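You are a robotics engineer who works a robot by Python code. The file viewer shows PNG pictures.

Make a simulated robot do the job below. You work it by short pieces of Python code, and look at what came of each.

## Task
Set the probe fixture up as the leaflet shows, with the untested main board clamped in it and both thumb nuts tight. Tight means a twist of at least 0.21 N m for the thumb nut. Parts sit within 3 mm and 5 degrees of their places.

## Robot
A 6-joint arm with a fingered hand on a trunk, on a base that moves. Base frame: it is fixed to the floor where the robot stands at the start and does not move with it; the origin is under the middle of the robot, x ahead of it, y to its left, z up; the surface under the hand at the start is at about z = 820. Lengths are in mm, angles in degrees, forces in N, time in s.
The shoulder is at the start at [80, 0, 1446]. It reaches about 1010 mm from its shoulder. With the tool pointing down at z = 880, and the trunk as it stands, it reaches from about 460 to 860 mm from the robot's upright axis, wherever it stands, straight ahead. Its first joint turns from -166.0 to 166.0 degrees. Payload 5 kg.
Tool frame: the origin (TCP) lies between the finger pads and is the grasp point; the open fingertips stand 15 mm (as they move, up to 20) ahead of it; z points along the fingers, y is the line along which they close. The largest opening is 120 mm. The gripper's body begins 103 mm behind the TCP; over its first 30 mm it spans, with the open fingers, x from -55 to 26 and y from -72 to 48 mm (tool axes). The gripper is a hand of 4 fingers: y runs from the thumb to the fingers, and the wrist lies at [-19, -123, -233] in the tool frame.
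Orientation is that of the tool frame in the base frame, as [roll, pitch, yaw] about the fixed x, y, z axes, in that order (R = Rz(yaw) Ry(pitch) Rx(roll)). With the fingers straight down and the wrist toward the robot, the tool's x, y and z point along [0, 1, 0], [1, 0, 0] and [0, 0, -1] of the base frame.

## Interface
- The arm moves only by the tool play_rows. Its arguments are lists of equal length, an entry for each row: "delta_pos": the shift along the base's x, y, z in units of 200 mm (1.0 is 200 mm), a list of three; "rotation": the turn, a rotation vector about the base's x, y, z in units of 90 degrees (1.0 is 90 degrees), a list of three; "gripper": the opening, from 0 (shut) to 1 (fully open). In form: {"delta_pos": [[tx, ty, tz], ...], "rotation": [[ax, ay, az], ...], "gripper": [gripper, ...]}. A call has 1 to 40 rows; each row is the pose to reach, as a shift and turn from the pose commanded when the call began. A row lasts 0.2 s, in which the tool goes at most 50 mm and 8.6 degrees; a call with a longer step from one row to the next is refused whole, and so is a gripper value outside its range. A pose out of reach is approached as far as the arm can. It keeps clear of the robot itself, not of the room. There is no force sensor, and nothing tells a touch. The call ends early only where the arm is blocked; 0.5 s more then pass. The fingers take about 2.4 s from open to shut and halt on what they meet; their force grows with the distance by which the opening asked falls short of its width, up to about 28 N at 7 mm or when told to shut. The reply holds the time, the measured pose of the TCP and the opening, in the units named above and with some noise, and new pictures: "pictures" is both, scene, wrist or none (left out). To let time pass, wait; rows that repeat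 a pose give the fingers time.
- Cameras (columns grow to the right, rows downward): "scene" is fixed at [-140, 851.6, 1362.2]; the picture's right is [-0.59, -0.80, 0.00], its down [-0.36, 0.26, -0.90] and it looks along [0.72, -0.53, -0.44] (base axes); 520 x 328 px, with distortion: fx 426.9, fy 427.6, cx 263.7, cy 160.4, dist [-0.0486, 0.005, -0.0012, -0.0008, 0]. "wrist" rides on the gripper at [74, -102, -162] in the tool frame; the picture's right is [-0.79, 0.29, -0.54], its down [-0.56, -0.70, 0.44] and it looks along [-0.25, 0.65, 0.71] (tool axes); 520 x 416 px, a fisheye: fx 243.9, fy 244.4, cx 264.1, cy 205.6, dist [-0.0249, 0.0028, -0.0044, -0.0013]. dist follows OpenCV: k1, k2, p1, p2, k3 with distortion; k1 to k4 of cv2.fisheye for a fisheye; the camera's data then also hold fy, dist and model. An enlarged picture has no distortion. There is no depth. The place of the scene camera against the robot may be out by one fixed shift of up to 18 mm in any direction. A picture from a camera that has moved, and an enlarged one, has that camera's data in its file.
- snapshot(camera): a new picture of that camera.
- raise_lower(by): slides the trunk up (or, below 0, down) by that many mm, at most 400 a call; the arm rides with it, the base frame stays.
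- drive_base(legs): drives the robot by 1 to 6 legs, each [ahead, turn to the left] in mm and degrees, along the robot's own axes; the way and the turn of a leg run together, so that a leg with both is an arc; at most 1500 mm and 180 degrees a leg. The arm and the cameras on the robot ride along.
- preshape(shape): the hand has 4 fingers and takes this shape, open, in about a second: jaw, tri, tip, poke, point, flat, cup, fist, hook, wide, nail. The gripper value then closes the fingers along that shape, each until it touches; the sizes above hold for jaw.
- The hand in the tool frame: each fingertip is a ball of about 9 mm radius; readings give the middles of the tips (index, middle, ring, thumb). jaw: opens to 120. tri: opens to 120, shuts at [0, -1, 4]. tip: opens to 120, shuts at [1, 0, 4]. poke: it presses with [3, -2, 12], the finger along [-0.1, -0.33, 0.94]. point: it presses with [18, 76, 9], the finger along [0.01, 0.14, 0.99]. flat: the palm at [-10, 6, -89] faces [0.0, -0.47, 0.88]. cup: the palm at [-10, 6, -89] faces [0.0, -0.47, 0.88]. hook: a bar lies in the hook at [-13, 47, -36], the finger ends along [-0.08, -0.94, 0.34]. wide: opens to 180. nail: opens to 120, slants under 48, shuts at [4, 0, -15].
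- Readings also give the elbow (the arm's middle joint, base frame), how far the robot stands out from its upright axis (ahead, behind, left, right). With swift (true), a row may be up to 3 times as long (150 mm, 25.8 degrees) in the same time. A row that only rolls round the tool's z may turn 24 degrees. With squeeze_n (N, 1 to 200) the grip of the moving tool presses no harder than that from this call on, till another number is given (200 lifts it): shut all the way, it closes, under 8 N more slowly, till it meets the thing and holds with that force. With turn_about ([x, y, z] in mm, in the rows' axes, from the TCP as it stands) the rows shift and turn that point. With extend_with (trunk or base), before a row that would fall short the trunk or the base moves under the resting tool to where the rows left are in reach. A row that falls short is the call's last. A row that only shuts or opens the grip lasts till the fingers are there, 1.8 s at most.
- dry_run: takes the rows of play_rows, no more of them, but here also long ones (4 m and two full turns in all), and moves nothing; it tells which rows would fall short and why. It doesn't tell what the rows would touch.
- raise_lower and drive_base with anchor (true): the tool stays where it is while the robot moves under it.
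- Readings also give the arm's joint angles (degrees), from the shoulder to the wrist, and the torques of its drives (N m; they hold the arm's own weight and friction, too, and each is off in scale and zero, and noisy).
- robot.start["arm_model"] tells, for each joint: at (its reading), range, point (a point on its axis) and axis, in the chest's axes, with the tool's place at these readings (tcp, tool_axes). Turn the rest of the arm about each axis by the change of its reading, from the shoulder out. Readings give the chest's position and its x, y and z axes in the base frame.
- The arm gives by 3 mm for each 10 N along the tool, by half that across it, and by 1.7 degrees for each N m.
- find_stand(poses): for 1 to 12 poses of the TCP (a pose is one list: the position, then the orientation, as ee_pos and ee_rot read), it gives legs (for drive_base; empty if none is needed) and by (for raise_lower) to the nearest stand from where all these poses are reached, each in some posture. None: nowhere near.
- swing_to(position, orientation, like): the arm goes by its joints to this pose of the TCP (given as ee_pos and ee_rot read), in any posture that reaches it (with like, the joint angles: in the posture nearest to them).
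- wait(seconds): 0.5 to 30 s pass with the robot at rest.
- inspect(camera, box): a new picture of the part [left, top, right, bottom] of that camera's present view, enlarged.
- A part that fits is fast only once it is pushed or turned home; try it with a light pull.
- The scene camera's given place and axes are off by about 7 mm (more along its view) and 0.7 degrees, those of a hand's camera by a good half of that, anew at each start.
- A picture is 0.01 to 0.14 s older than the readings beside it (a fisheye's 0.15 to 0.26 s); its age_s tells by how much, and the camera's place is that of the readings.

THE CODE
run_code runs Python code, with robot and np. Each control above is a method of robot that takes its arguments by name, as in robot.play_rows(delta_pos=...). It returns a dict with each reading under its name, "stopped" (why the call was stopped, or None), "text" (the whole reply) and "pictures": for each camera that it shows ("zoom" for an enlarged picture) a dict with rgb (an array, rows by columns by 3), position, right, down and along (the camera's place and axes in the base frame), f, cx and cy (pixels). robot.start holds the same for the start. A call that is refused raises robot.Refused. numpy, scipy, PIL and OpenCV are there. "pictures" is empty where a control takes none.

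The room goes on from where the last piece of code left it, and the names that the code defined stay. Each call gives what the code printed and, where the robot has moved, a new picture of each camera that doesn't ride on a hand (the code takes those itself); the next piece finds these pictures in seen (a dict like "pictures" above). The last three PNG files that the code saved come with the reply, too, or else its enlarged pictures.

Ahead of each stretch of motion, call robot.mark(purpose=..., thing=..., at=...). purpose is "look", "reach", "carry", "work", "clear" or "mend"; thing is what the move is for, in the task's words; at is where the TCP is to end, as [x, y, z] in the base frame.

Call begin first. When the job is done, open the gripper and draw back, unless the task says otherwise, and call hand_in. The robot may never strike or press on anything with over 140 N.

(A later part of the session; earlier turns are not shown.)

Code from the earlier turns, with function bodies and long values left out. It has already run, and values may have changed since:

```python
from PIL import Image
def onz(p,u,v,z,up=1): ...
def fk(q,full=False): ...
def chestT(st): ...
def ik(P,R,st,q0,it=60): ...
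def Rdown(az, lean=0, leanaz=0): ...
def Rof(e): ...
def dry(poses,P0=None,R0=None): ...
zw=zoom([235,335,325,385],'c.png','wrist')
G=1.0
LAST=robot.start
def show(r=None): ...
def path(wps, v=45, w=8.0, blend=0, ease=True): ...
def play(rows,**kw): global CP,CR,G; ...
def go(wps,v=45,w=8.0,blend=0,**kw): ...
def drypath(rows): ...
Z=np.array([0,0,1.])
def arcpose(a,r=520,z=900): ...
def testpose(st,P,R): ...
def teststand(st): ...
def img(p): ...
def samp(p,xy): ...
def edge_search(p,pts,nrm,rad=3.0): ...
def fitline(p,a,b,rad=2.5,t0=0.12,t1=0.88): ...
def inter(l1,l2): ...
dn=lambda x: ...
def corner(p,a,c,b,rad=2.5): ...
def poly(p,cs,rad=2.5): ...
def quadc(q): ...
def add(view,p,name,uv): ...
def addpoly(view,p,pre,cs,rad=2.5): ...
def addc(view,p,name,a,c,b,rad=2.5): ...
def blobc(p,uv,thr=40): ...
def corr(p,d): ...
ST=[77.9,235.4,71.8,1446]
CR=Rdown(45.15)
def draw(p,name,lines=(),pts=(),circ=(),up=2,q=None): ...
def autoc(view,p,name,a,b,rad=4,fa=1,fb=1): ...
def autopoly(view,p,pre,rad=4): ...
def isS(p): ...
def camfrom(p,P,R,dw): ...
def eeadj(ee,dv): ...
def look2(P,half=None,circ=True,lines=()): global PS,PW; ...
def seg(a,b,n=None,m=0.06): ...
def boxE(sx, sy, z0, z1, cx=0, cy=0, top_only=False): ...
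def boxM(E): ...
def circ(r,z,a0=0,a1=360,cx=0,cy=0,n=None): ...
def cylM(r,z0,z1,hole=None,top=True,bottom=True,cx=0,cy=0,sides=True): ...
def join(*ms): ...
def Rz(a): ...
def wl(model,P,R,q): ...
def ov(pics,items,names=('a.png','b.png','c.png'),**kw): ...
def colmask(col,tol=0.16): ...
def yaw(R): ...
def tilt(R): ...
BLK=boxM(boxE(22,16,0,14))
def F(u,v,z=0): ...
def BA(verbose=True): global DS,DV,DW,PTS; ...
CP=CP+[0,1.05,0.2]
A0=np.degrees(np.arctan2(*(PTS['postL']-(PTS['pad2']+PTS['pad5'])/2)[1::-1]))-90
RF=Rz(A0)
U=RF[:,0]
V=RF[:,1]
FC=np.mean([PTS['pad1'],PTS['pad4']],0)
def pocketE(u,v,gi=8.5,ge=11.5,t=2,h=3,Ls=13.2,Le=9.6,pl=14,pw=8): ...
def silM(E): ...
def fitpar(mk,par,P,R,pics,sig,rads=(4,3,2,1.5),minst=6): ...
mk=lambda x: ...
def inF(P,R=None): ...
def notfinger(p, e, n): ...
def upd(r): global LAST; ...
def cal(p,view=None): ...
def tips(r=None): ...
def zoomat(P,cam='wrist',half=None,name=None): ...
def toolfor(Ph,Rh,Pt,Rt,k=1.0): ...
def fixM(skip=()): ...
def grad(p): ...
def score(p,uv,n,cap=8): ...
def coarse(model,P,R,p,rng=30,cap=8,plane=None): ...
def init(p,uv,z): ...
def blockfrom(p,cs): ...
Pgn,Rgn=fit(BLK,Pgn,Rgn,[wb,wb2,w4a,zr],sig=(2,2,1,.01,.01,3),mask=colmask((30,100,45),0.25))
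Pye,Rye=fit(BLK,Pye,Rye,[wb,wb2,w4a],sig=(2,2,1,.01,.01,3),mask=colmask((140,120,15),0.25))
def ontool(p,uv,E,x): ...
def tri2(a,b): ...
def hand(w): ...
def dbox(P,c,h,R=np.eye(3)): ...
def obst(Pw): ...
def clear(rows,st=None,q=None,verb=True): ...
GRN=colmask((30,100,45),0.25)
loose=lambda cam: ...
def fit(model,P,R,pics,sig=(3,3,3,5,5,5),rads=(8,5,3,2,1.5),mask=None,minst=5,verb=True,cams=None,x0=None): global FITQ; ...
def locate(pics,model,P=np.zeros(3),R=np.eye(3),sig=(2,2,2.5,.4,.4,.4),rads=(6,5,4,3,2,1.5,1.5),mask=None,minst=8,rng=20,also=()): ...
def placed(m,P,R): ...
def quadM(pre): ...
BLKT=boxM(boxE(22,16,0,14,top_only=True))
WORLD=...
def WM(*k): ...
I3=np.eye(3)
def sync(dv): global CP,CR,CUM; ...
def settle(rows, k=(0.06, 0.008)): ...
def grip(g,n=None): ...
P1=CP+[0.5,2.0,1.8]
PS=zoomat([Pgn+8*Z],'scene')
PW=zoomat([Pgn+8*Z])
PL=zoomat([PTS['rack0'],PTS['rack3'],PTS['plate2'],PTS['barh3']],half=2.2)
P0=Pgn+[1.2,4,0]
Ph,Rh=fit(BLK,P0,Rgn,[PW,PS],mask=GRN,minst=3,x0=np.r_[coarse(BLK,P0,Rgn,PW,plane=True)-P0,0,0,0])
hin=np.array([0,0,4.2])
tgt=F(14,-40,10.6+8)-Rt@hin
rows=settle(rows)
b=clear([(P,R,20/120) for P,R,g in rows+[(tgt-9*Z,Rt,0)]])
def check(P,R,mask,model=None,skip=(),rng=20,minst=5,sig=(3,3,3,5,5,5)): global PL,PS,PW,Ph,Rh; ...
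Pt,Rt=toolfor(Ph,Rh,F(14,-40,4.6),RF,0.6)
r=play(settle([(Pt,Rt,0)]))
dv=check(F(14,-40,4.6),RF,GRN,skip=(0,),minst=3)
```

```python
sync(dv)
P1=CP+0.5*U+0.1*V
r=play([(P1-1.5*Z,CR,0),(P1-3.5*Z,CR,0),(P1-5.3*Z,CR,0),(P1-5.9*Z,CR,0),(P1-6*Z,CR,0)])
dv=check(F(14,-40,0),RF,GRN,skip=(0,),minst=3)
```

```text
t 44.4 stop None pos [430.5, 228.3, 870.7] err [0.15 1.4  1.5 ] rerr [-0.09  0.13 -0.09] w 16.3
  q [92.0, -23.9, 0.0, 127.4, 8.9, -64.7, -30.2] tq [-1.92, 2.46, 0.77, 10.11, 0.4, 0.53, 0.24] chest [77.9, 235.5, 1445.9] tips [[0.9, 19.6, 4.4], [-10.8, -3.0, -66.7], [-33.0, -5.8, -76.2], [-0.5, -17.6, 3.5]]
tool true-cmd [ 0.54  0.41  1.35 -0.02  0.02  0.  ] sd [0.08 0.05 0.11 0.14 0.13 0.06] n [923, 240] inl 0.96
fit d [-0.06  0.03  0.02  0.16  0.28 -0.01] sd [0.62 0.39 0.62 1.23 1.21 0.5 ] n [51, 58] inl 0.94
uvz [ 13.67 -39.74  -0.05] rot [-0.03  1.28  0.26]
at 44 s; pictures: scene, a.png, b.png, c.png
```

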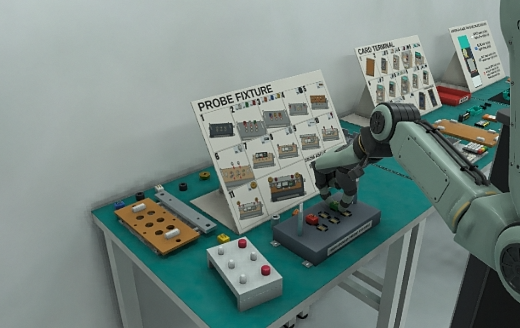

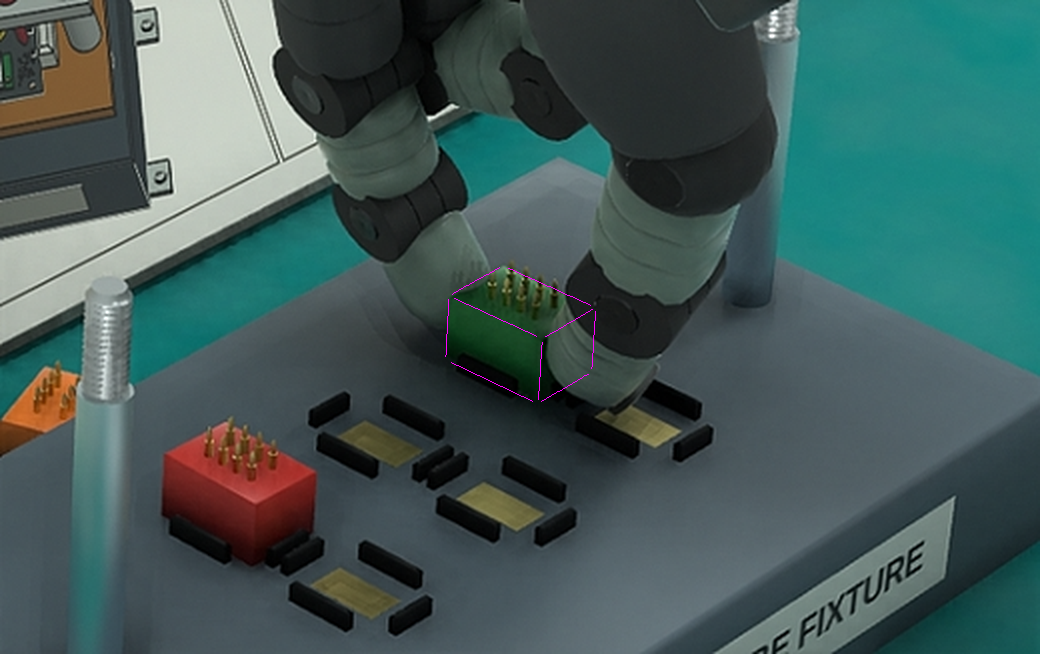

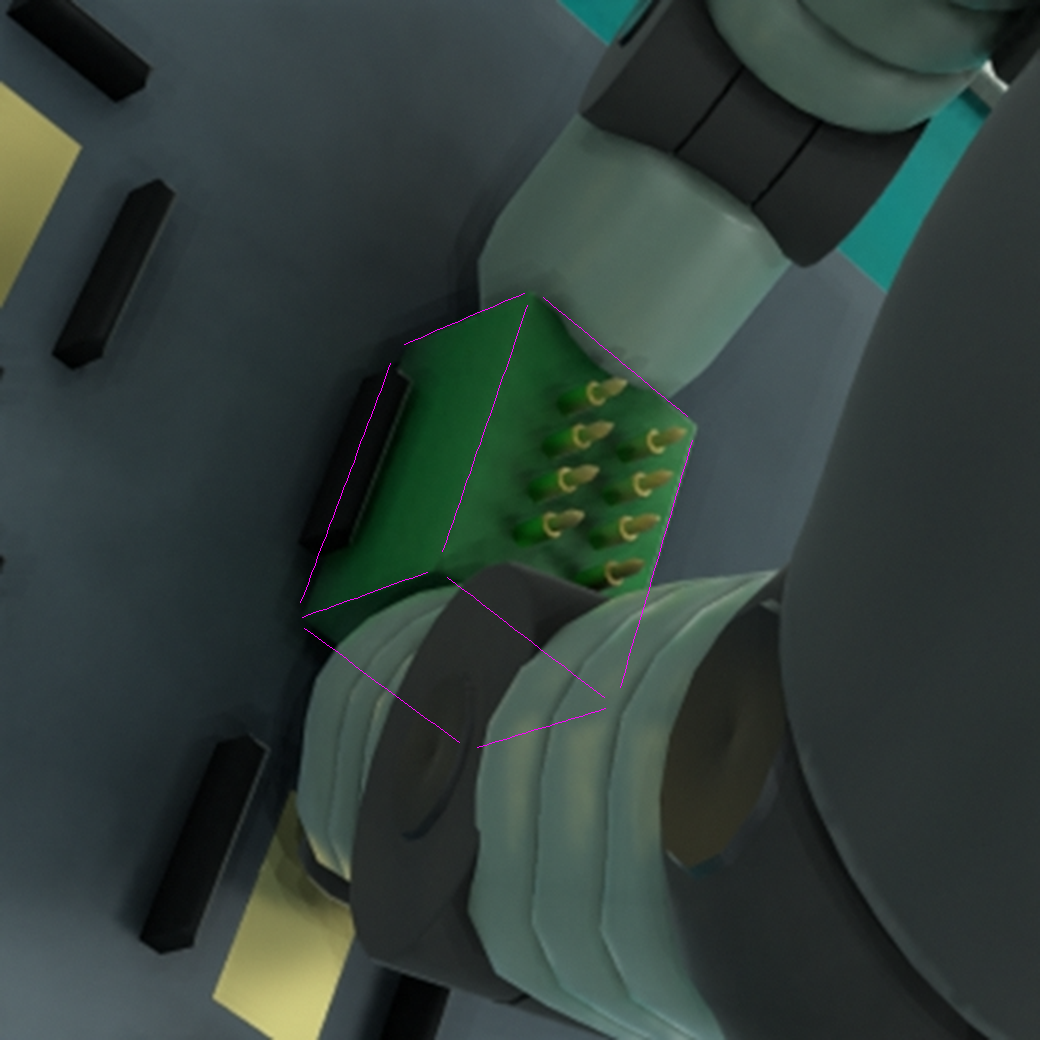

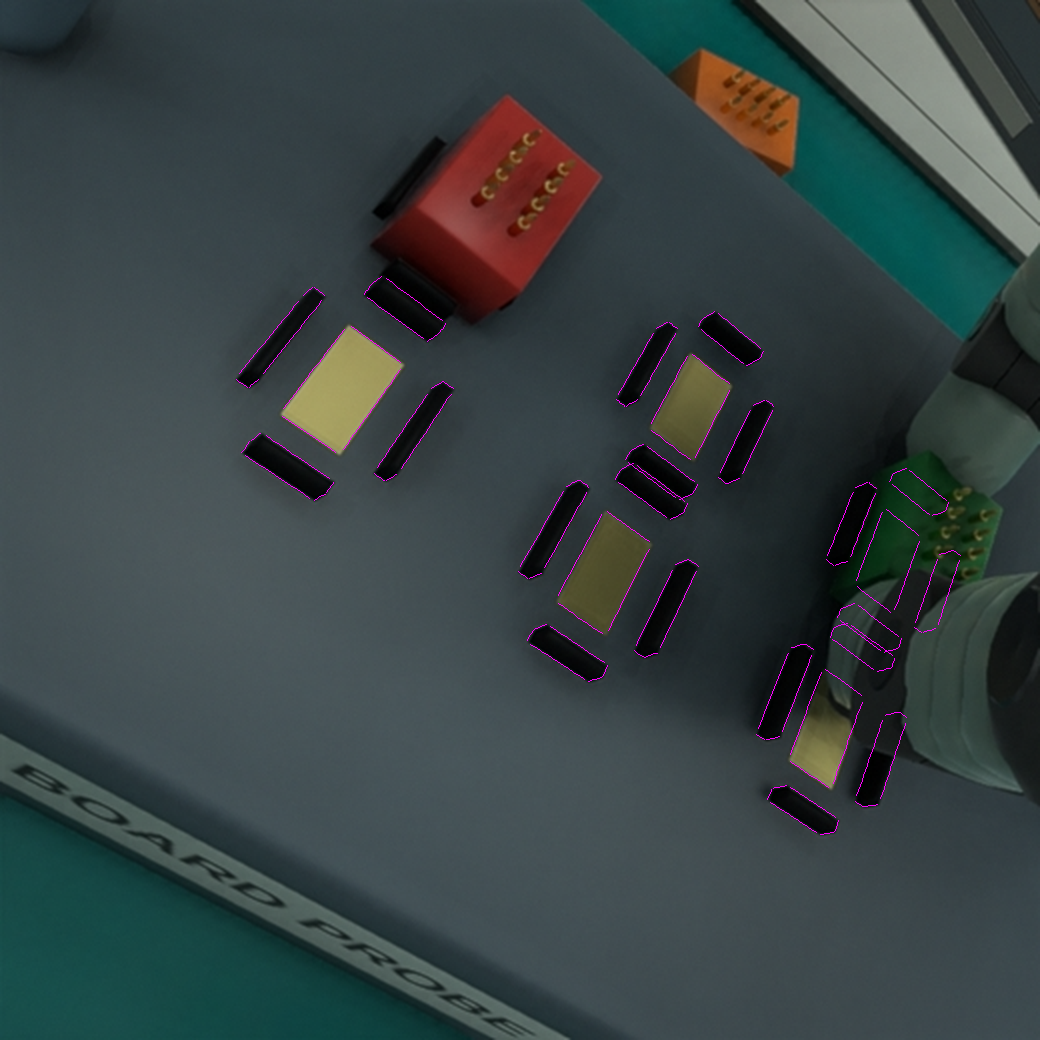

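```python
sW=zoomat([[810,490,830]],'scene',name='a.png');sB=zoomat([[785,590,830]],'scene',name='b.png');sN=zoomat([[785,390,830]],'scene',name='c.png')
```

```text
at 44 s; pictures: a.png, b.png, c.png
```

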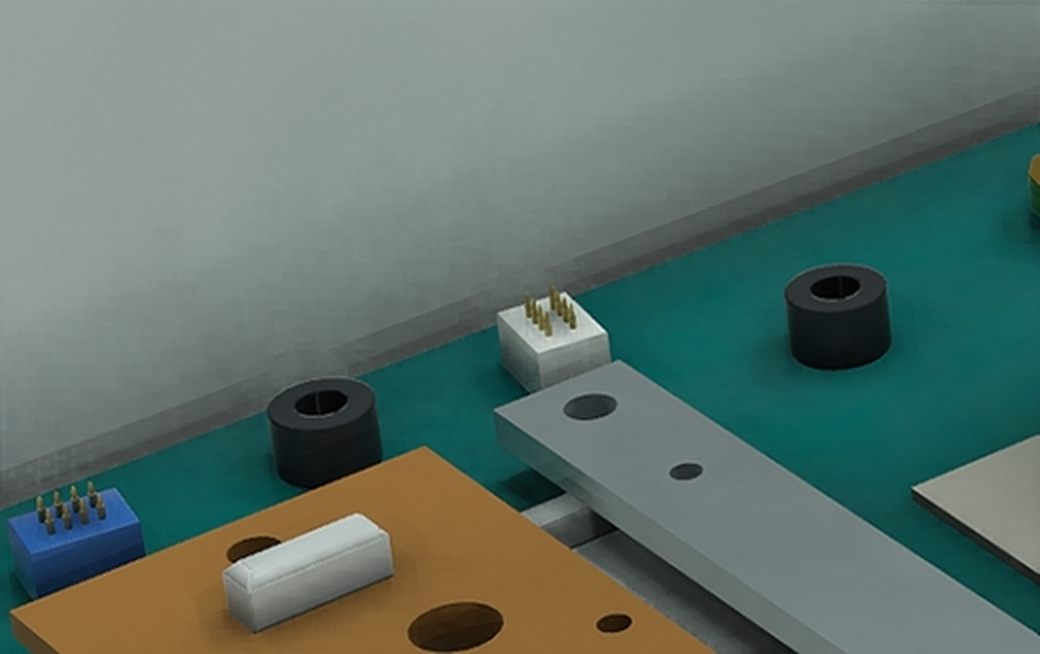

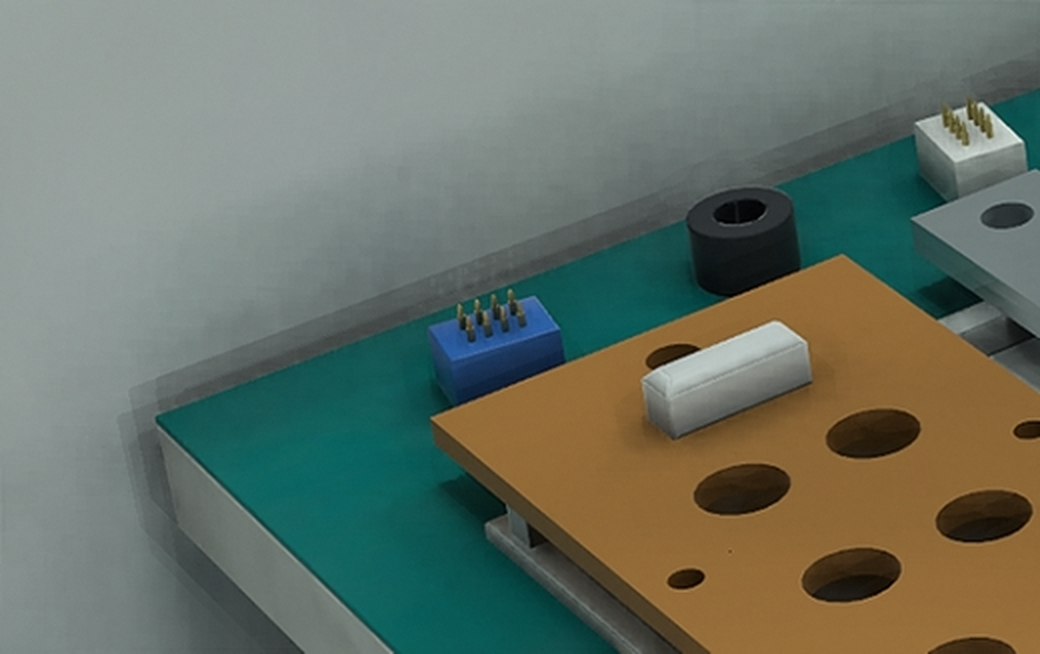

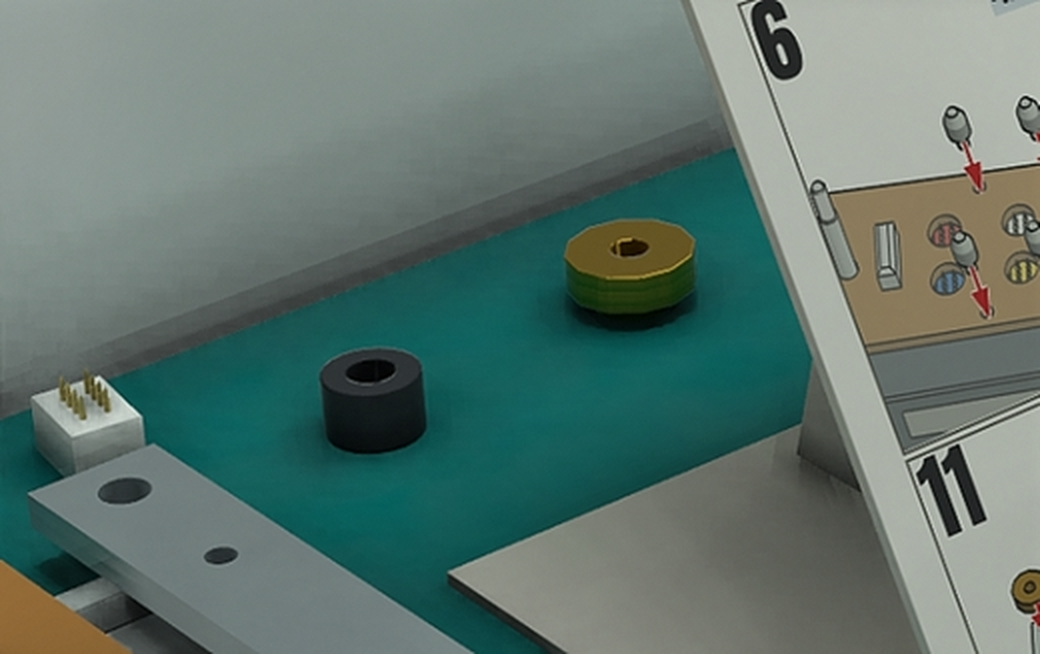

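```python
ZT=821.5
Pwh,Rwh=blockfrom(sW,[(538,352),(498,313),(566,292),(608,332)]);Pwh,Rwh=fit(BLK,Pwh,Rwh,[sW],sig=(2,2,.01,.01,.01,5));print('white',Pwh,yaw(Rwh),inF(Pwh))
Pbl,Rbl=blockfrom(sB,[(449,363),(560,329),(536,295),(428,326)]);Pbl,Rbl=fit(BLK,Pbl,Rbl,[sB],sig=(2,2,.01,.01,.01,5));print('blue',Pbl,yaw(Rbl),inF(Pbl))
P2=onz(cal(sN),372,371,ZT+15,2);x=fitpar(lambda x:cylM(x[0],0,x[1],x[2],cx=x[3],cy=x[4]) ,[10,15,4.75,0,0],np.r_[P2[:2],ZT],I3,[sN],[.01,2,1,3,3]) if False else None
for nm,p,uv,L,Rr in (('black2',sN,(372,371),(320,385),(424,372)),('black1',sW,(321,403),(267,412),(377,398)),('nut',sN,(630,248),(565,252),(695,245))):
    P=onz(cal(p),*uv,ZT+15,2);print(nm,P,inF(P),'dia',np.linalg.norm(onz(cal(p),*L,ZT+15,2)-onz(cal(p),*Rr,ZT+15,2)))
print('bar far',inF(onz(cal(sW),495,409,841.6,2)),inF(onz(cal(sW),618,360,841.6,2)),'plate',[inF(PTS['plate%d'%i]) for i in range(4)])
print('edge',inF(onz(cal(sB),156,418,ZT,2)),inF(onz(cal(sN),730,148,ZT,2)))
def toolat(Pc,R,hin=(0,0,4.3)): return np.array(Pc)-R@np.array(hin)
for az,ln,la_ in ((yaw(Rwh),20,A0),(yaw(Rwh),25,A0),(yaw(Rwh),25,A0-30),(yaw(Rwh)-90,15,A0),(yaw(Rwh)+90,15,A0),(yaw(Rwh)+90,25,A0-40)):
    R=Rdown(az,ln,la_);print(round(az),ln,round(la_),end=' ');clear([(toolat(Pwh+11.5*Z,R),R,32/120)]*3,q=[50,30,0,60,0,-50,-(az-20)])
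```

```text
fit d [ 0.22  0.18 -0.    0.   -0.   -0.42] sd [0.28 0.13 0.01 0.01 0.01 0.89] n [138] inl 0.89
white [798.35 487.1  821.5 ] -1.137377901824018 uvz [403.59 182.4  -33.29]
fit d [ 0.15 -0.09 -0.    0.   -0.   -0.97] sd [0.26 0.13 0.01 0.01 0.01 1.32] n [113] inl 0.99
blue [780.52 597.62 821.5 ] -92.82257132669162 uvz [397.11 294.16 -33.29]
black2 [773.53 431.69 836.5 ] uvz [373.26 129.8  -18.29] dia 22.208329656989633
black1 [793.32 540.62 836.5 ] uvz [404.04 236.16 -18.29] dia 22.14654926420379
nut [790.38 358.31 836.5 ] uvz [382.55  55.09 -18.29] dia 29.22570122681013
bar far uvz [368.83 214.89 -13.19] uvz [369.43 185.69 -13.19] plate ['uvz [367.18 321.31 -15.22]', 'uvz [369.02 231.1  -15.22]', 'uvz [158.98 226.57 -15.28]', 'uvz [157.22 316.81 -15.23]']
edge uvz [433.81 350.83 -33.29] uvz [433.57  -9.74 -33.29]
-1 20 6 clear {'leaf': (-17.4, 2, 78), 'wall': (-5.0, 0, 4), 'table': (-6.7, 2, 15)} ikerr 0.0 qend [ 55.  22.   0.  63. -26. -32.  34.] J6 min -32.0
-1 25 6 clear {'leaf': (-17.2, 2, 78), 'wall': (-2.2, 0, 4), 'table': (-8.7, 2, 15)} ikerr 0.0 qend [ 55.  20.   0.  63. -34. -26.  42.] J6 min -26.0
-1 25 -24 clear {'leaf': (24.0, 0, 77), 'wall': (-4.1, 2, 4), 'table': (-8.0, 0, 15)} ikerr 0.0 qend [ 50.  23.   0.  59. -49. -36.  48.] J6 min -36.0
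-91 15 6 clear {'wall': (-32.7, 0, 85), 'table': (1.5, 0, 0)} ikerr 0.1128 qend [ 47.  56.   0.  11. -38. -74. 134.] J6 min -74.0
89 15 6 clear {'leaf': (-39.8, 0, 99), 'wall': (-2.0, 2, 49), 'table': (1.0, 0, 15)} ikerr 0.0214 qend [  68.   52.    0.   17.   44.  -59. -110.] J6 min -59.0
89 25 -34 clear {'leaf': (-36.0, 0, 99), 'wall': (0.6, 0, 49), 'table': (-3.4, 2, 0)} ikerr 0.0001 qend [ 61.  42.   0.  39.  23. -60. -93.] J6 min -60.0
at 44 s; pictures: none, as the robot has not moved
```

```python
for ln in (22,26,30):
  for h in (1446,1410,1380):
    st=ST[:3]+[h];R=Rdown(yaw(Rwh)-90,ln,yaw(Rwh));Pw=toolat(Pwh+11.3*Z,R);print(ln,h,'pick',end=' ');clear([(Pw+[-10,0,100],R,.25),(Pw,R,.25)],st=st,q=[50,30,0,60,-40,-70,130])
    R2=Rdown(A0-90,ln,A0);P2=toolat(F(14,0,11.3),R2);print('    place',end=' ');clear([(P2+100*Z,R2,.2),(P2,R2,.2)],st=st,q=[50,-20,0,120,-40,-90,100])
R2=Rdown(A0-90,26,A0);P2=toolat(F(14,0,11.3),R2)
for h in (1446,1410):
    dz=(1446-h)*Z
    print(h,dry([(CP+100*Z+dz,CR),(F(14,0,110)+dz,Rdown(-40,15,-20)),(P2+100*Z+dz,R2),(P2+50*Z+dz,R2),(P2+dz,R2)],CP,CR)['text'][:300])
```

```text
22 1446 pick clear {'wall': (-9.7, 1, 85), 'table': (1.6, 1, 15)} ikerr 0.0854 qend [ 45.  54.   0.  11. -44. -71. 142.] J6 min -91.0
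    place clear {'postL': (27.0, 1, 24), 'base': (1.6, 1, 15)} ikerr 0.0 qend [ 54. -23.   0. 123. -41. -88. 106.] J6 min -102.0
22 1410 pick clear {'wall': (-9.7, 1, 85), 'table': (1.6, 1, 15)} ikerr 0.0206 qend [ 45.  53.   0.  17. -43. -77. 138.] J6 min -96.0
    place clear {'postL': (27.0, 1, 24), 'base': (1.6, 1, 15)} ikerr 0.0 qend [ 54. -22.   0. 129. -41. -93. 102.] J6 min -108.0
22 1380 pick clear {'wall': (-9.7, 1, 85), 'table': (1.6, 1, 15)} ikerr 0.0 qend [ 45.  50.   0.  29. -43. -83. 132.] J6 min -100.0
    place clear {'postL': (27.0, 1, 24), 'base': (1.6, 1, 15)} ikerr 0.0 qend [ 54. -21.   0. 133. -41. -97.  98.] J6 min -112.0
26 1446 pick clear {'wall': (3.9, 1, 85), 'table': (1.6, 1, 15)} ikerr 0.0609 qend [ 44.  49.   0.  19. -46. -73. 143.] J6 min -90.0
    place clear {'postL': (28.1, 1, 24), 'base': (1.6, 1, 15)} ikerr 0.0 qend [ 53. -25.   0. 123. -42. -84. 111.] J6 min -98.0
26 1410 pick clear {'wall': (3.9, 1, 85), 'table': (1.6, 1, 15)} ikerr 0.0 qend [ 44.  51.   0.  20. -46. -75. 142.] J6 min -95.0
    place clear {'postL': (28.1, 1, 24), 'base': (1.6, 1, 15)} ikerr 0.0 qend [ 53. -25.   0. 129. -42. -89. 107.] J6 min -103.0
26 1380 pick clear {'wall': (3.9, 1, 85), 'table': (1.6, 1, 15)} ikerr 0.0 qend [ 44.  46.   0.  36. -45. -83. 134.] J6 min -98.0
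    place clear {'postL': (28.1, 1, 24), 'base': (1.6, 1, 15)} ikerr 0.0081 qend [ 53. -24.   0. 134. -42. -93. 103.] J6 min -108.0
30 1446 pick clear {'wall': (17.4, 1, 85), 'table': (1.6, 1, 15)} ikerr 0.0437 qend [ 44.  48.   0.  19. -49. -71. 148.] J6 min -89.0
    place clear {'postL': (29.5, 1, 24), 'base': (1.6, 1, 15)} ikerr 0.0 qend [ 52. -27.   0. 123. -44. -80. 116.] J6 min -93.0
30 1410 pick clear {'wall': (17.4, 1, 85), 'table': (1.6, 1, 15)} ikerr 0.0001 qend [ 44.  46.   0.  28. -48. -76. 142.] J6 min -93.0
    place clear {'postL': (29.5, 1, 24), 'base': (1.6, 1, 15)} ikerr 0.0001 qend [ 52. -27.   0. 129. -43. -84. 111.] J6 min -98.0
30 1380 pick clear {'wall': (17.4, 1, 85), 'table': (1.6, 1, 15)} ikerr 0.0 qend [ 44.  43.   0.  40. -47. -82. 136.] J6 min -96.0
    place clear {'postL': (29.5, 1, 24), 'base': (1.6, 1, 15)} ikerr 0.0213 qend [ 52. -26.   0. 134. -43. -88. 108.] J6 min -103.0
1446 would fall short: row 3, 4, 5 (row 3: the arm would meet the robot's body; short by 5.0 mm and 47.0 degrees; the last pose is in reach with the trunk moved by -150.0 mm; with extend_with the robot looks for a place from which the rows are in reach)
fingertips at the last pose, as now bent (base fram
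1410 would fall short: row 2, 3, 4, 5 (row 2: joint 3 at its end (1 is at the shoulder); short by 32.0 mm and 39.0 degrees; the last pose is in reach with the trunk moved by -100.0 mm; with extend_with the robot looks for a place from which the rows are in reach)
fingertips at the last pose, as now bent
at 44 s; pictures: scene
```

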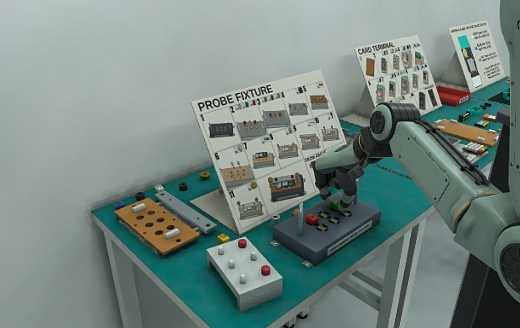

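```python
def seedq(P,R,st):
    C=chestT(st);W=C[:3,:3].T@(np.array(P)+R@np.array([-19,-123,-233])-C[:3,3]);a=np.degrees(np.arctan2(W[1],W[0]-80))
    y=C[:3,:3].T@(R@np.array([0,.6,.8]));d=(np.degrees(np.arctan2(y[1],y[0]))-a+180)%360-180
    return np.array([-a,10,0,100,np.clip(d*0.5,-40,40),-80,-d])
def dryq(qs):
    # joint-space waypoints from the present posture, tested by a dry run
    C=chestT(ST);q=np.array(LAST['joint angles'],float);poses=[];n=max(2,36//len(qs))
    for qt in qs:
        for s in np.linspace(0,1,n+1)[1:]:
            T=C@fk(q*(1-s)+qt*s);poses.append((T[:3,3],T[:3,:3]))
        q=qt
    return dry(poses,CP,CR)['text'].split('\n')[0]
def selfok(P,R,st,q0=None):
    q,e=ik(P,R,st,seedq(P,R,st) if q0 is None else q0)
    if e>2e-3: return 'IK %.3f %s'%(e,q.round())
    qn=np.array(LAST['joint angles'],float);a=qn.copy();a[1]=15;a[3]=90;b=q.copy();b[1]=max(15,q[1]);b[3]=min(90,q[3])
    t=dryq([a,b,q]);return 'ok %s'%q.round() if 'every row' in t else t[t.find('(row')+1:][:75]+str(q.round())
ln=27;Rw=Rdown(yaw(Rwh)-90,ln,yaw(Rwh));Pw=toolat(Pwh+11.3*Z,Rw);R2=Rdown(A0-90,ln,A0);P2=toolat(F(14,0,11.3),R2)
T2={'whitepick':(Pw,Rw),'whiteplace':(P2,R2),'whitehigh':(P2+90*Z,R2),'fr96L':(F(-14,40,15),Rdown(96,0,6)),'fr96R':(F(-14,-40,15),Rdown(96,15,6)),'postR6':(F(0,-92,90),Rdown(6)),'postR6low':(F(0,-92,15),Rdown(6)),'postL6':(F(0,92,90),Rdown(6)),'plate6':(F(0,0,25),Rdown(6)),'pin':((360,525,870),Rdown(60))}
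for hd,h in ((85,1390),(92,1390),(92,1446)):
    st=[ST[0],ST[1],hd,h];print(st)
    for k,(P,R) in T2.items(): print('  ',k,selfok(P,R,st))
```

```text
[77.9, 235.4, 85, 1390]
   whitepick ok [ 58.  54.   0.  17. -47. -74. 142.]
   whiteplace ok [ 69. -22.   0. 131. -41. -89. 103.]
   whitehigh ok [  69.  -17.    0.  143.  -42. -103.   91.]
   fr96L IK 0.305 [ 107.    2.    0.  116.   43. -115.  -93.]
   fr96R IK 0.246 [ 122.    1.    0.  116.   46. -115. -114.]
   postR6 row 24: the arm would meet the robot's body; short by 13.0 mm and 2.0 degre[ 123.   -5.    0.  137.   26. -102.  -32.]
   postR6low row 24: the arm would meet the robot's body; short by 12.0 mm and 1.0 degre[123. -11.   0. 128.  25. -89. -39.]
   postL6 IK 0.006 [ 82. -17.   0. 147.   2. -93.  -3.]
   plate6 ok [106. -19.   0. 136.  16. -84. -24.]
   pin ok [ 63. -16.   0. 132.  22. -86. -34.]
[77.9, 235.4, 92, 1390]
   whitepick IK 0.024 [ 66.  61.   0.   2. -48. -68. 148.]
   whiteplace ok [ 76. -21.   0. 130. -41. -89. 102.]
   whitehigh ok [  76.  -15.    0.  142.  -42. -103.   90.]
   fr96L IK 0.293 [ 113.    3.    0.  114.   43. -115.  -93.]
   fr96R IK 0.229 [ 128.    2.    0.  115.   45. -115. -113.]
   postR6 row 22: the arm would meet the robot's body; short by 11.0 mm and 1.0 degre[ 129.   -4.    0.  136.   25. -102.  -32.]
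   postR6low row 22: the arm would meet the robot's body; short by 11.0 mm and 1.0 degre[129. -10.   0. 127.  24. -88. -38.]
   postL6 ok [ 90. -16.   0. 146.   2. -93.  -3.]
   plate6 ok [113. -17.   0. 135.  16. -84. -24.]
   pin ok [ 71. -14.   0. 131.  22. -86. -34.]
[77.9, 235.4, 92, 1446]
   whitepick IK 0.113 [ 66.  58.   0.   2. -48. -65. 149.]
   whiteplace ok [ 76. -22.   0. 121. -41. -82. 109.]
   whitehigh ok [ 76. -19.   0. 135. -41. -94.  98.]
   fr96L IK 0.107 [ 113.    1.    0.  107.   38. -115. -101.]
   fr96R IK 0.057 [ 128.   -0.    0.  107.   41. -115. -121.]
   postR6 row 22: the arm would meet the robot's body; short by 9.0 mm and 1.0 degree[129.  -9.   0. 129.  24. -92. -36.]
   postR6low row 22: the arm would meet the robot's body; short by 11.0 mm and 1.0 degre[129. -12.   0. 119.  25. -79. -42.]
   postL6 ok [ 90. -21.   0. 139.   2. -81.  -3.]
   plate6 ok [113. -20.   0. 127.  16. -74. -27.]
   pin ok [ 71. -17.   0. 123.  23. -77. -38.]
at 44 s; pictures: scene
```

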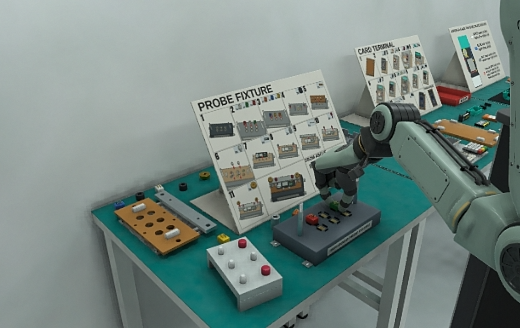

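```python
Por,Ror=blockfrom(PL,[(702,49),(799,99),(794,171),(695,122)]) 
for p in (zw,): pass
Por,Ror=fit(BLK,Por,Ror,[PL,zw,PS],sig=(3,3,.01,.01,.01,8),mask=colmask((150,75,30),0.22));print('orange',Por,yaw(Ror),inF(Por))
ov([zw,PL],[(BLK,Por,Ror)])
def pl(u,v,az,ln,dz=0):
    R=Rdown(A0+az,ln,A0);return toolat(F(u,v,11.3+dz),R),R
T2={'whitepick':(Pw,Rw),'whiteplace':(P2,R2),'whitehigh':(P2+90*Z,R2),'L-90':pl(-14,40,-90,18),'L-90hi':pl(-14,40,-90,18,85),'M-90':pl(-14,0,-90,10),'R-90':pl(-14,-40,-90,18),'M90':pl(-14,0,90,0),'R90':pl(-14,-40,90,18),'postR6':(F(0,-92,90),Rdown(6)),'postR-20':(F(0,-92,90),Rdown(-25))}
for hd,h in ((80,1385),(82,1446),(82,1540)):
    st=[ST[0],ST[1],hd,h];print(st)
    for k,(P,R) in T2.items(): print('  ',k,selfok(P,R,st))
```

```text
fit d [ 0.1   0.45 -0.   -0.    0.   -0.1 ] sd [0.12 0.11 0.01 0.01 0.01 0.92] n [92, 76, 37] inl 0.93
orange [498.56 282.67 821.5 ] -64.10577054210559 uvz [ 84.55   9.55 -33.29]
[77.9, 235.4, 80, 1385]
   whitepick ok [ 53.  49.   0.  29. -46. -79. 137.]
   whiteplace ok [ 63. -23.   0. 132. -41. -90. 103.]
   whitehigh ok [  63.  -17.    0.  144.  -43. -104.   91.]
   L-90 ok [  53.  -20.    0.  133.  -43. -106.  102.]
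   L-90hi IK 0.088 [  53.  -14.    0.  144.  -48. -115.   89.]
   M-90 ok [  65.  -16.    0.  132.  -40. -108.   87.]
   R-90 ok [ 74. -22.   0. 134. -37. -93.  88.]
   M90 IK 0.410 [ 108.    4.    0.  115.   43. -115.  -97.]
   R90 IK 0.235 [ 119.   -1.    0.  119.   47. -115. -115.]
   postR6 ok [ 119.   -6.    0.  138.   26. -103.  -32.]
   postR-20 ok [107. -11.   0. 143.   1. -95.  -1.]
[77.9, 235.4, 82, 1446]
   whitepick IK 0.081 [ 55.  57.   0.   2. -49. -65. 150.]
   whiteplace ok [ 65. -24.   0. 122. -42. -82. 110.]
   whitehigh ok [ 65. -21.   0. 136. -41. -94.  99.]
   L-90 ok [ 56. -21.   0. 123. -41. -98. 109.]
   L-90hi ok [  56.  -18.    0.  136.  -44. -110.   98.]
   M-90 ok [ 67. -18.   0. 123. -39. -99.  94.]
   R-90 ok [ 76. -24.   0. 125. -37. -85.  94.]
   M90 IK 0.193 [ 109.    2.    0.  106.   37. -115. -106.]
   R90 IK 0.045 [ 121.   -3.    0.  110.   43. -115. -124.]
   postR6 ok [121. -10.   0. 131.  25. -92. -37.]
   postR-20 ok [108. -16.   0. 135.   1. -83.  -1.]
[77.9, 235.4, 82, 1540]
   whitepick IK 0.251 [ 55.  51.   0.   2. -48. -59. 153.]
   whiteplace ok [ 65. -23.   0. 105. -44. -71. 121.]
   whitehigh ok [ 65. -24.   0. 122. -42. -82. 110.]
   L-90 ok [ 56. -21.   0. 107. -41. -86. 119.]
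   L-90hi ok [ 56. -21.   0. 122. -41. -97. 110.]
   M-90 ok [ 67. -18.   0. 107. -38. -87. 104.]
   R-90 ok [ 76. -23.   0. 109. -39. -72. 104.]
   M90 ok [ 109.    1.    0.   91.   33. -110. -116.]
   R90 ok [ 121.   -4.    0.   95.   39. -105. -135.]
   postR6 ok [121. -14.   0. 118.  26. -77. -45.]
   postR-20 ok [108. -19.   0. 122.   1. -65.  -1.]
at 44 s; pictures: scene, a.png, b.png
```

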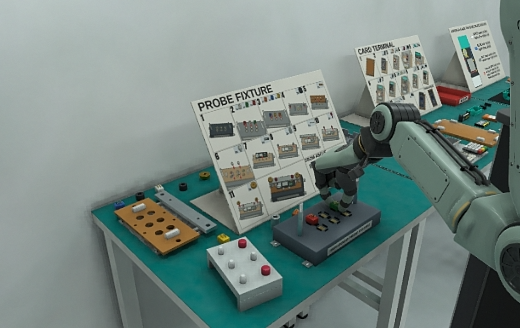

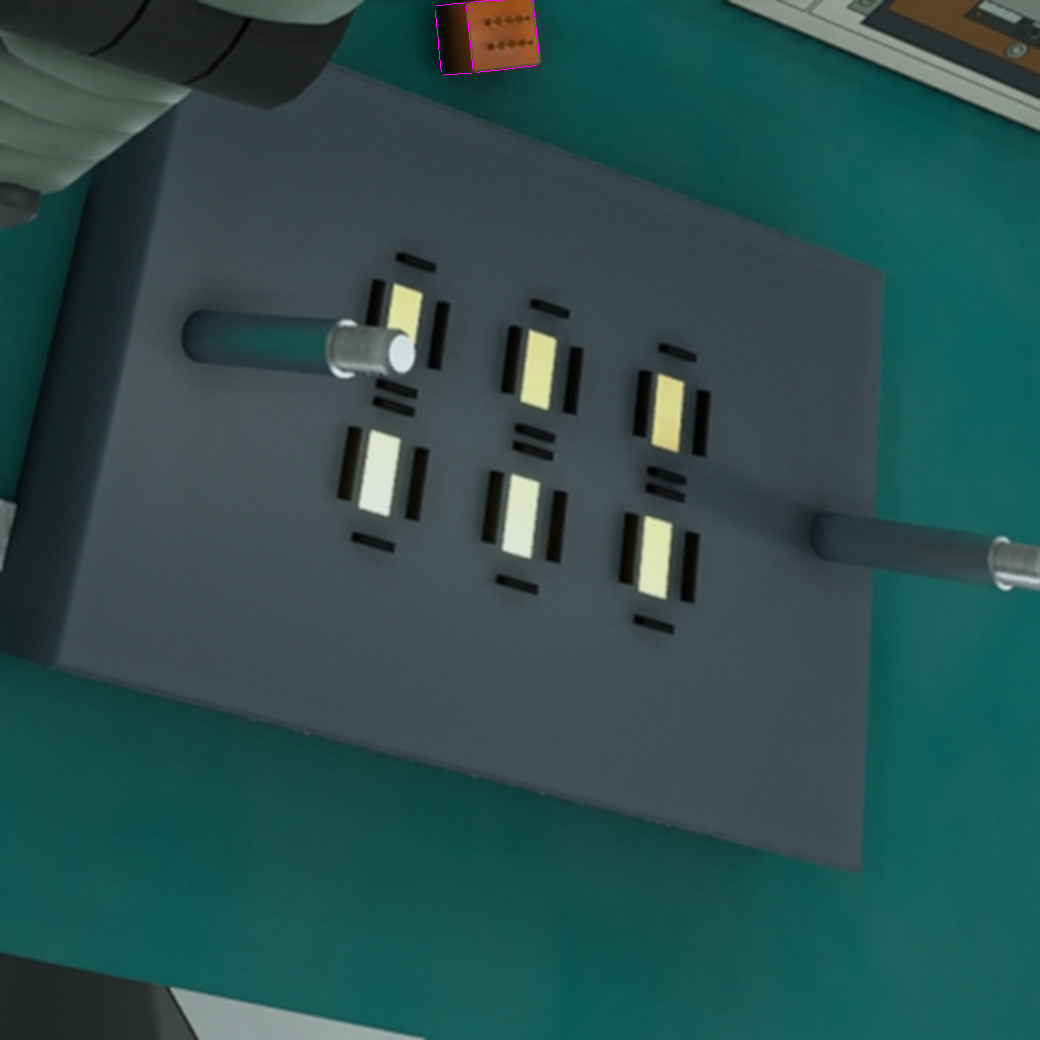

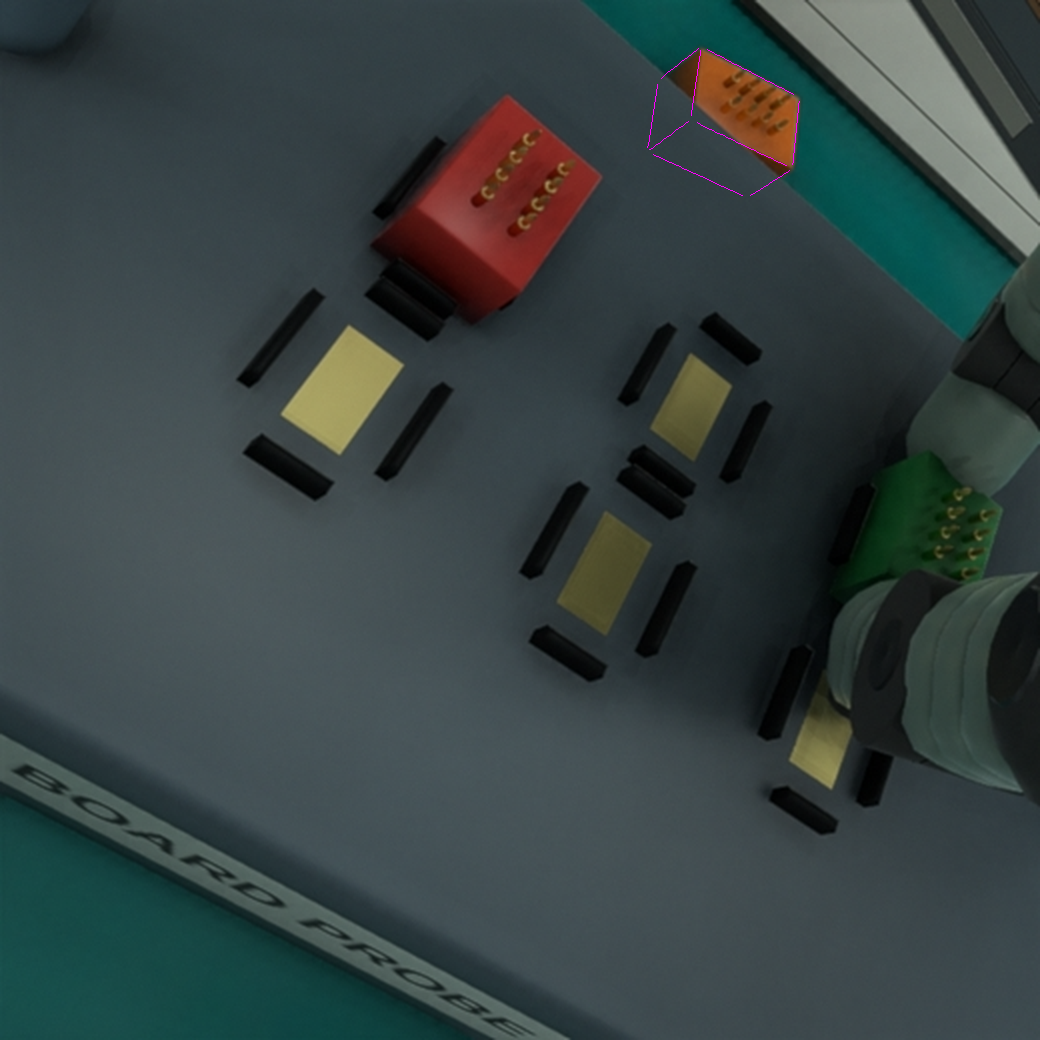

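```python
def rest(r,dP=None):
    # after a base or trunk move: take the pose from the reading
    global CP,CR,ST
    if dP is None: CP=np.array(r['ee_pos'],float);CR=Rof(r['ee_rot'])
    else: CP=CP+dP
    ca=np.array(r['chest axes'][0]);ST=[r['chest position'][0],r['chest position'][1],float(np.degrees(np.arctan2(ca[1],ca[0]))),r['chest position'][2]];upd(r);show();print('ST',np.round(ST,1))
def release(w,up=1.2):
    play([(CP+up*Z,CR,G)]) if up else None
    return grip(w/120)
robot.mark(purpose='clear',thing='green probe block',at=list(CP+100*Z))
r=play([(CP+1.0*Z,CR,29/120),(CP+1.3*Z,CR,29/120),(CP+1.4*Z,CR,29/120),(CP+1.5*Z,CR,29/120)])
r=grip(30/120) if r['gripper_width']<25 else r
r=go([(CP+25*Z,CR,G,18),(CP+100*Z,CR,G)])
robot.mark(purpose='reach',thing='white probe block',at=list(Pw))
r=robot.drive_base(legs=[[0,8.2]]);rest(r)
PS=zoomat([F(14,0,8)],'scene');Ph,Rh=fit(BLK,F(14,-40,0),RF,[PS],sig=(.5,.5,2,2,2,2),mask=GRN,minst=3);print(inF(Ph,Rh));draw(PS,'a.png')
pre=Pw+[-25,15,115]
rows=path([(F(40,130,130),Rdown(-15,12,0),28/120),(F(200,270,125),Rdown(-50,22,0),28/120),(pre,Rw,28/120)],blend=1.2);print(len(rows),drypath(rows));b=clear(rows)
```

```text
t 45.7 stop None pos [428.7, 227.7, 871.4] err [-1.65  0.8   0.7 ] rerr [-0.09  0.13 -0.09] w 29.9
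  q [92.0, -23.9, 0.0, 127.6, 8.9, -65.0, -30.2] tq [-1.67, 4.71, 0.76, 11.51, 0.43, 1.16, 0.17] chest [77.8, 235.5, 1445.9] tips [[1.0, 23.9, 4.8], [-11.9, -3.6, -61.1], [-32.6, -7.5, -67.8], [0.0, -24.0, 2.9]]
t 47.2 stop None pos [428.0, 227.5, 971.1] err [-2.35  0.6   0.4 ] rerr [-0.08  0.03  0.13] w 29.9
  q [92.3, -19.4, 0.0, 142.1, 8.3, -83.7, -27.6] tq [-1.32, 5.55, 0.91, 10.32, 0.52, 1.07, 0.13] chest [77.8, 235.6, 1445.9] tips [[1.0, 23.9, 4.8], [-11.7, -4.1, -55.7], [-33.6, -7.7, -66.0], [0.1, -25.8, 3.1]]
t 48.3 stop None pos [426.3, 277.7, 969.9] err [0. 0. 0.] rerr [0. 0. 0.] w 29.9
  q [92.4, -19.3, 0.0, 142.0, 8.3, -83.8, -27.7] tq [-1.58, 5.95, 0.73, 10.33, 0.49, 1.05, 0.13] chest [78.1, 235.4, 1445.9] tips [[1.0, 23.9, 4.8], [-11.7, -4.1, -55.7], [-33.6, -7.7, -66.0], [0.1, -25.8, 3.1]]
ST [  78.1  235.4   80.  1445.9]
fit d [-0.07 -0.04 -0.55  0.4   0.33 -0.12] sd [0.35 0.38 0.37 0.92 0.8  1.26] n [118] inl 0.97
uvz [ 13.93 -40.03  -0.55] rot [ 0.43  0.28 -0.12]
15 every row is in reach
clear {'leaf': (20.2, 12, 70), 'postL': (25.3, 2, 15)} ikerr 0.0001 qend [ 51.  42.   0.  52. -45. -92. 127.] J6 min -97.0
at 48 s; pictures: scene, a.png
```

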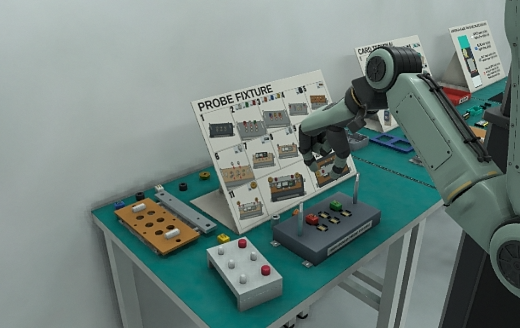

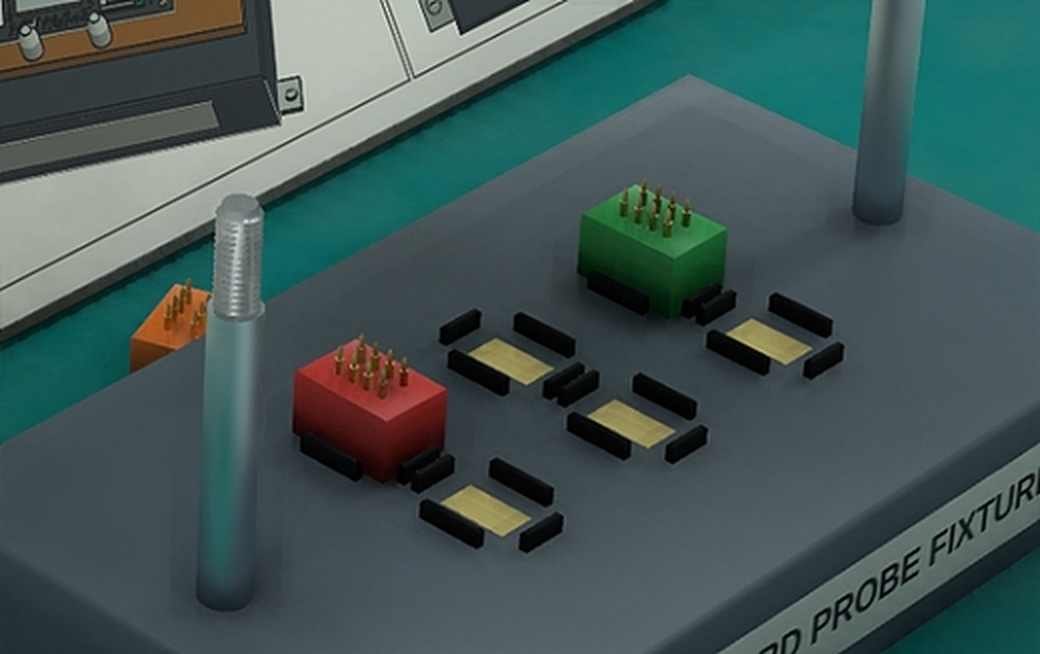

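```python
pre=Pw+[-25,22,115]
rows=settle(path([(F(40,140,135),Rdown(-15,12,0),28/120),(F(230,285,125),Rdown(-55,24,0),28/120),(pre,Rw,28/120)],blend=1.2));print(len(rows),drypath(rows));b=clear(rows)
assert b[0]['leaf'][0]>20
r=play(rows)
W9=robot.snapshot(camera='wrist')['pictures']['wrist'];cal(W9);Image.fromarray(W9['rgb']).resize((1040,832),Image.LANCZOS).save('a.png')
w9=zoomat([F(320,100,-33),F(430,100,-33),F(320,-330,-33),F(430,-330,-33)],name='b.png')
```

```text
17 every row is in reach
clear {'wall': (29.9, 16, 85), 'postL': (28.1, 2, 15)} ikerr 0.0001 qend [ 50.  42.   0.  51. -45. -92. 128.] J6 min -96.0
t 51.8 stop None pos [771.3, 508.1, 952.6] err [-0.1  -1.03  0.97] rerr [0.   0.2  0.14] w 29.9
  q [50.2, 42.5, 0.0, 50.5, -44.6, -92.1, 127.6] tq [-1.84, 29.78, 0.82, 10.29, -1.58, -0.04, 0.06] chest [77.8, 235.6, 1445.9] tips [[1.0, 23.9, 4.8], [-11.7, -4.1, -55.7], [-33.6, -7.7, -66.0], [0.1, -25.8, 3.1]]
at 52 s; pictures: scene, a.png, b.png
```

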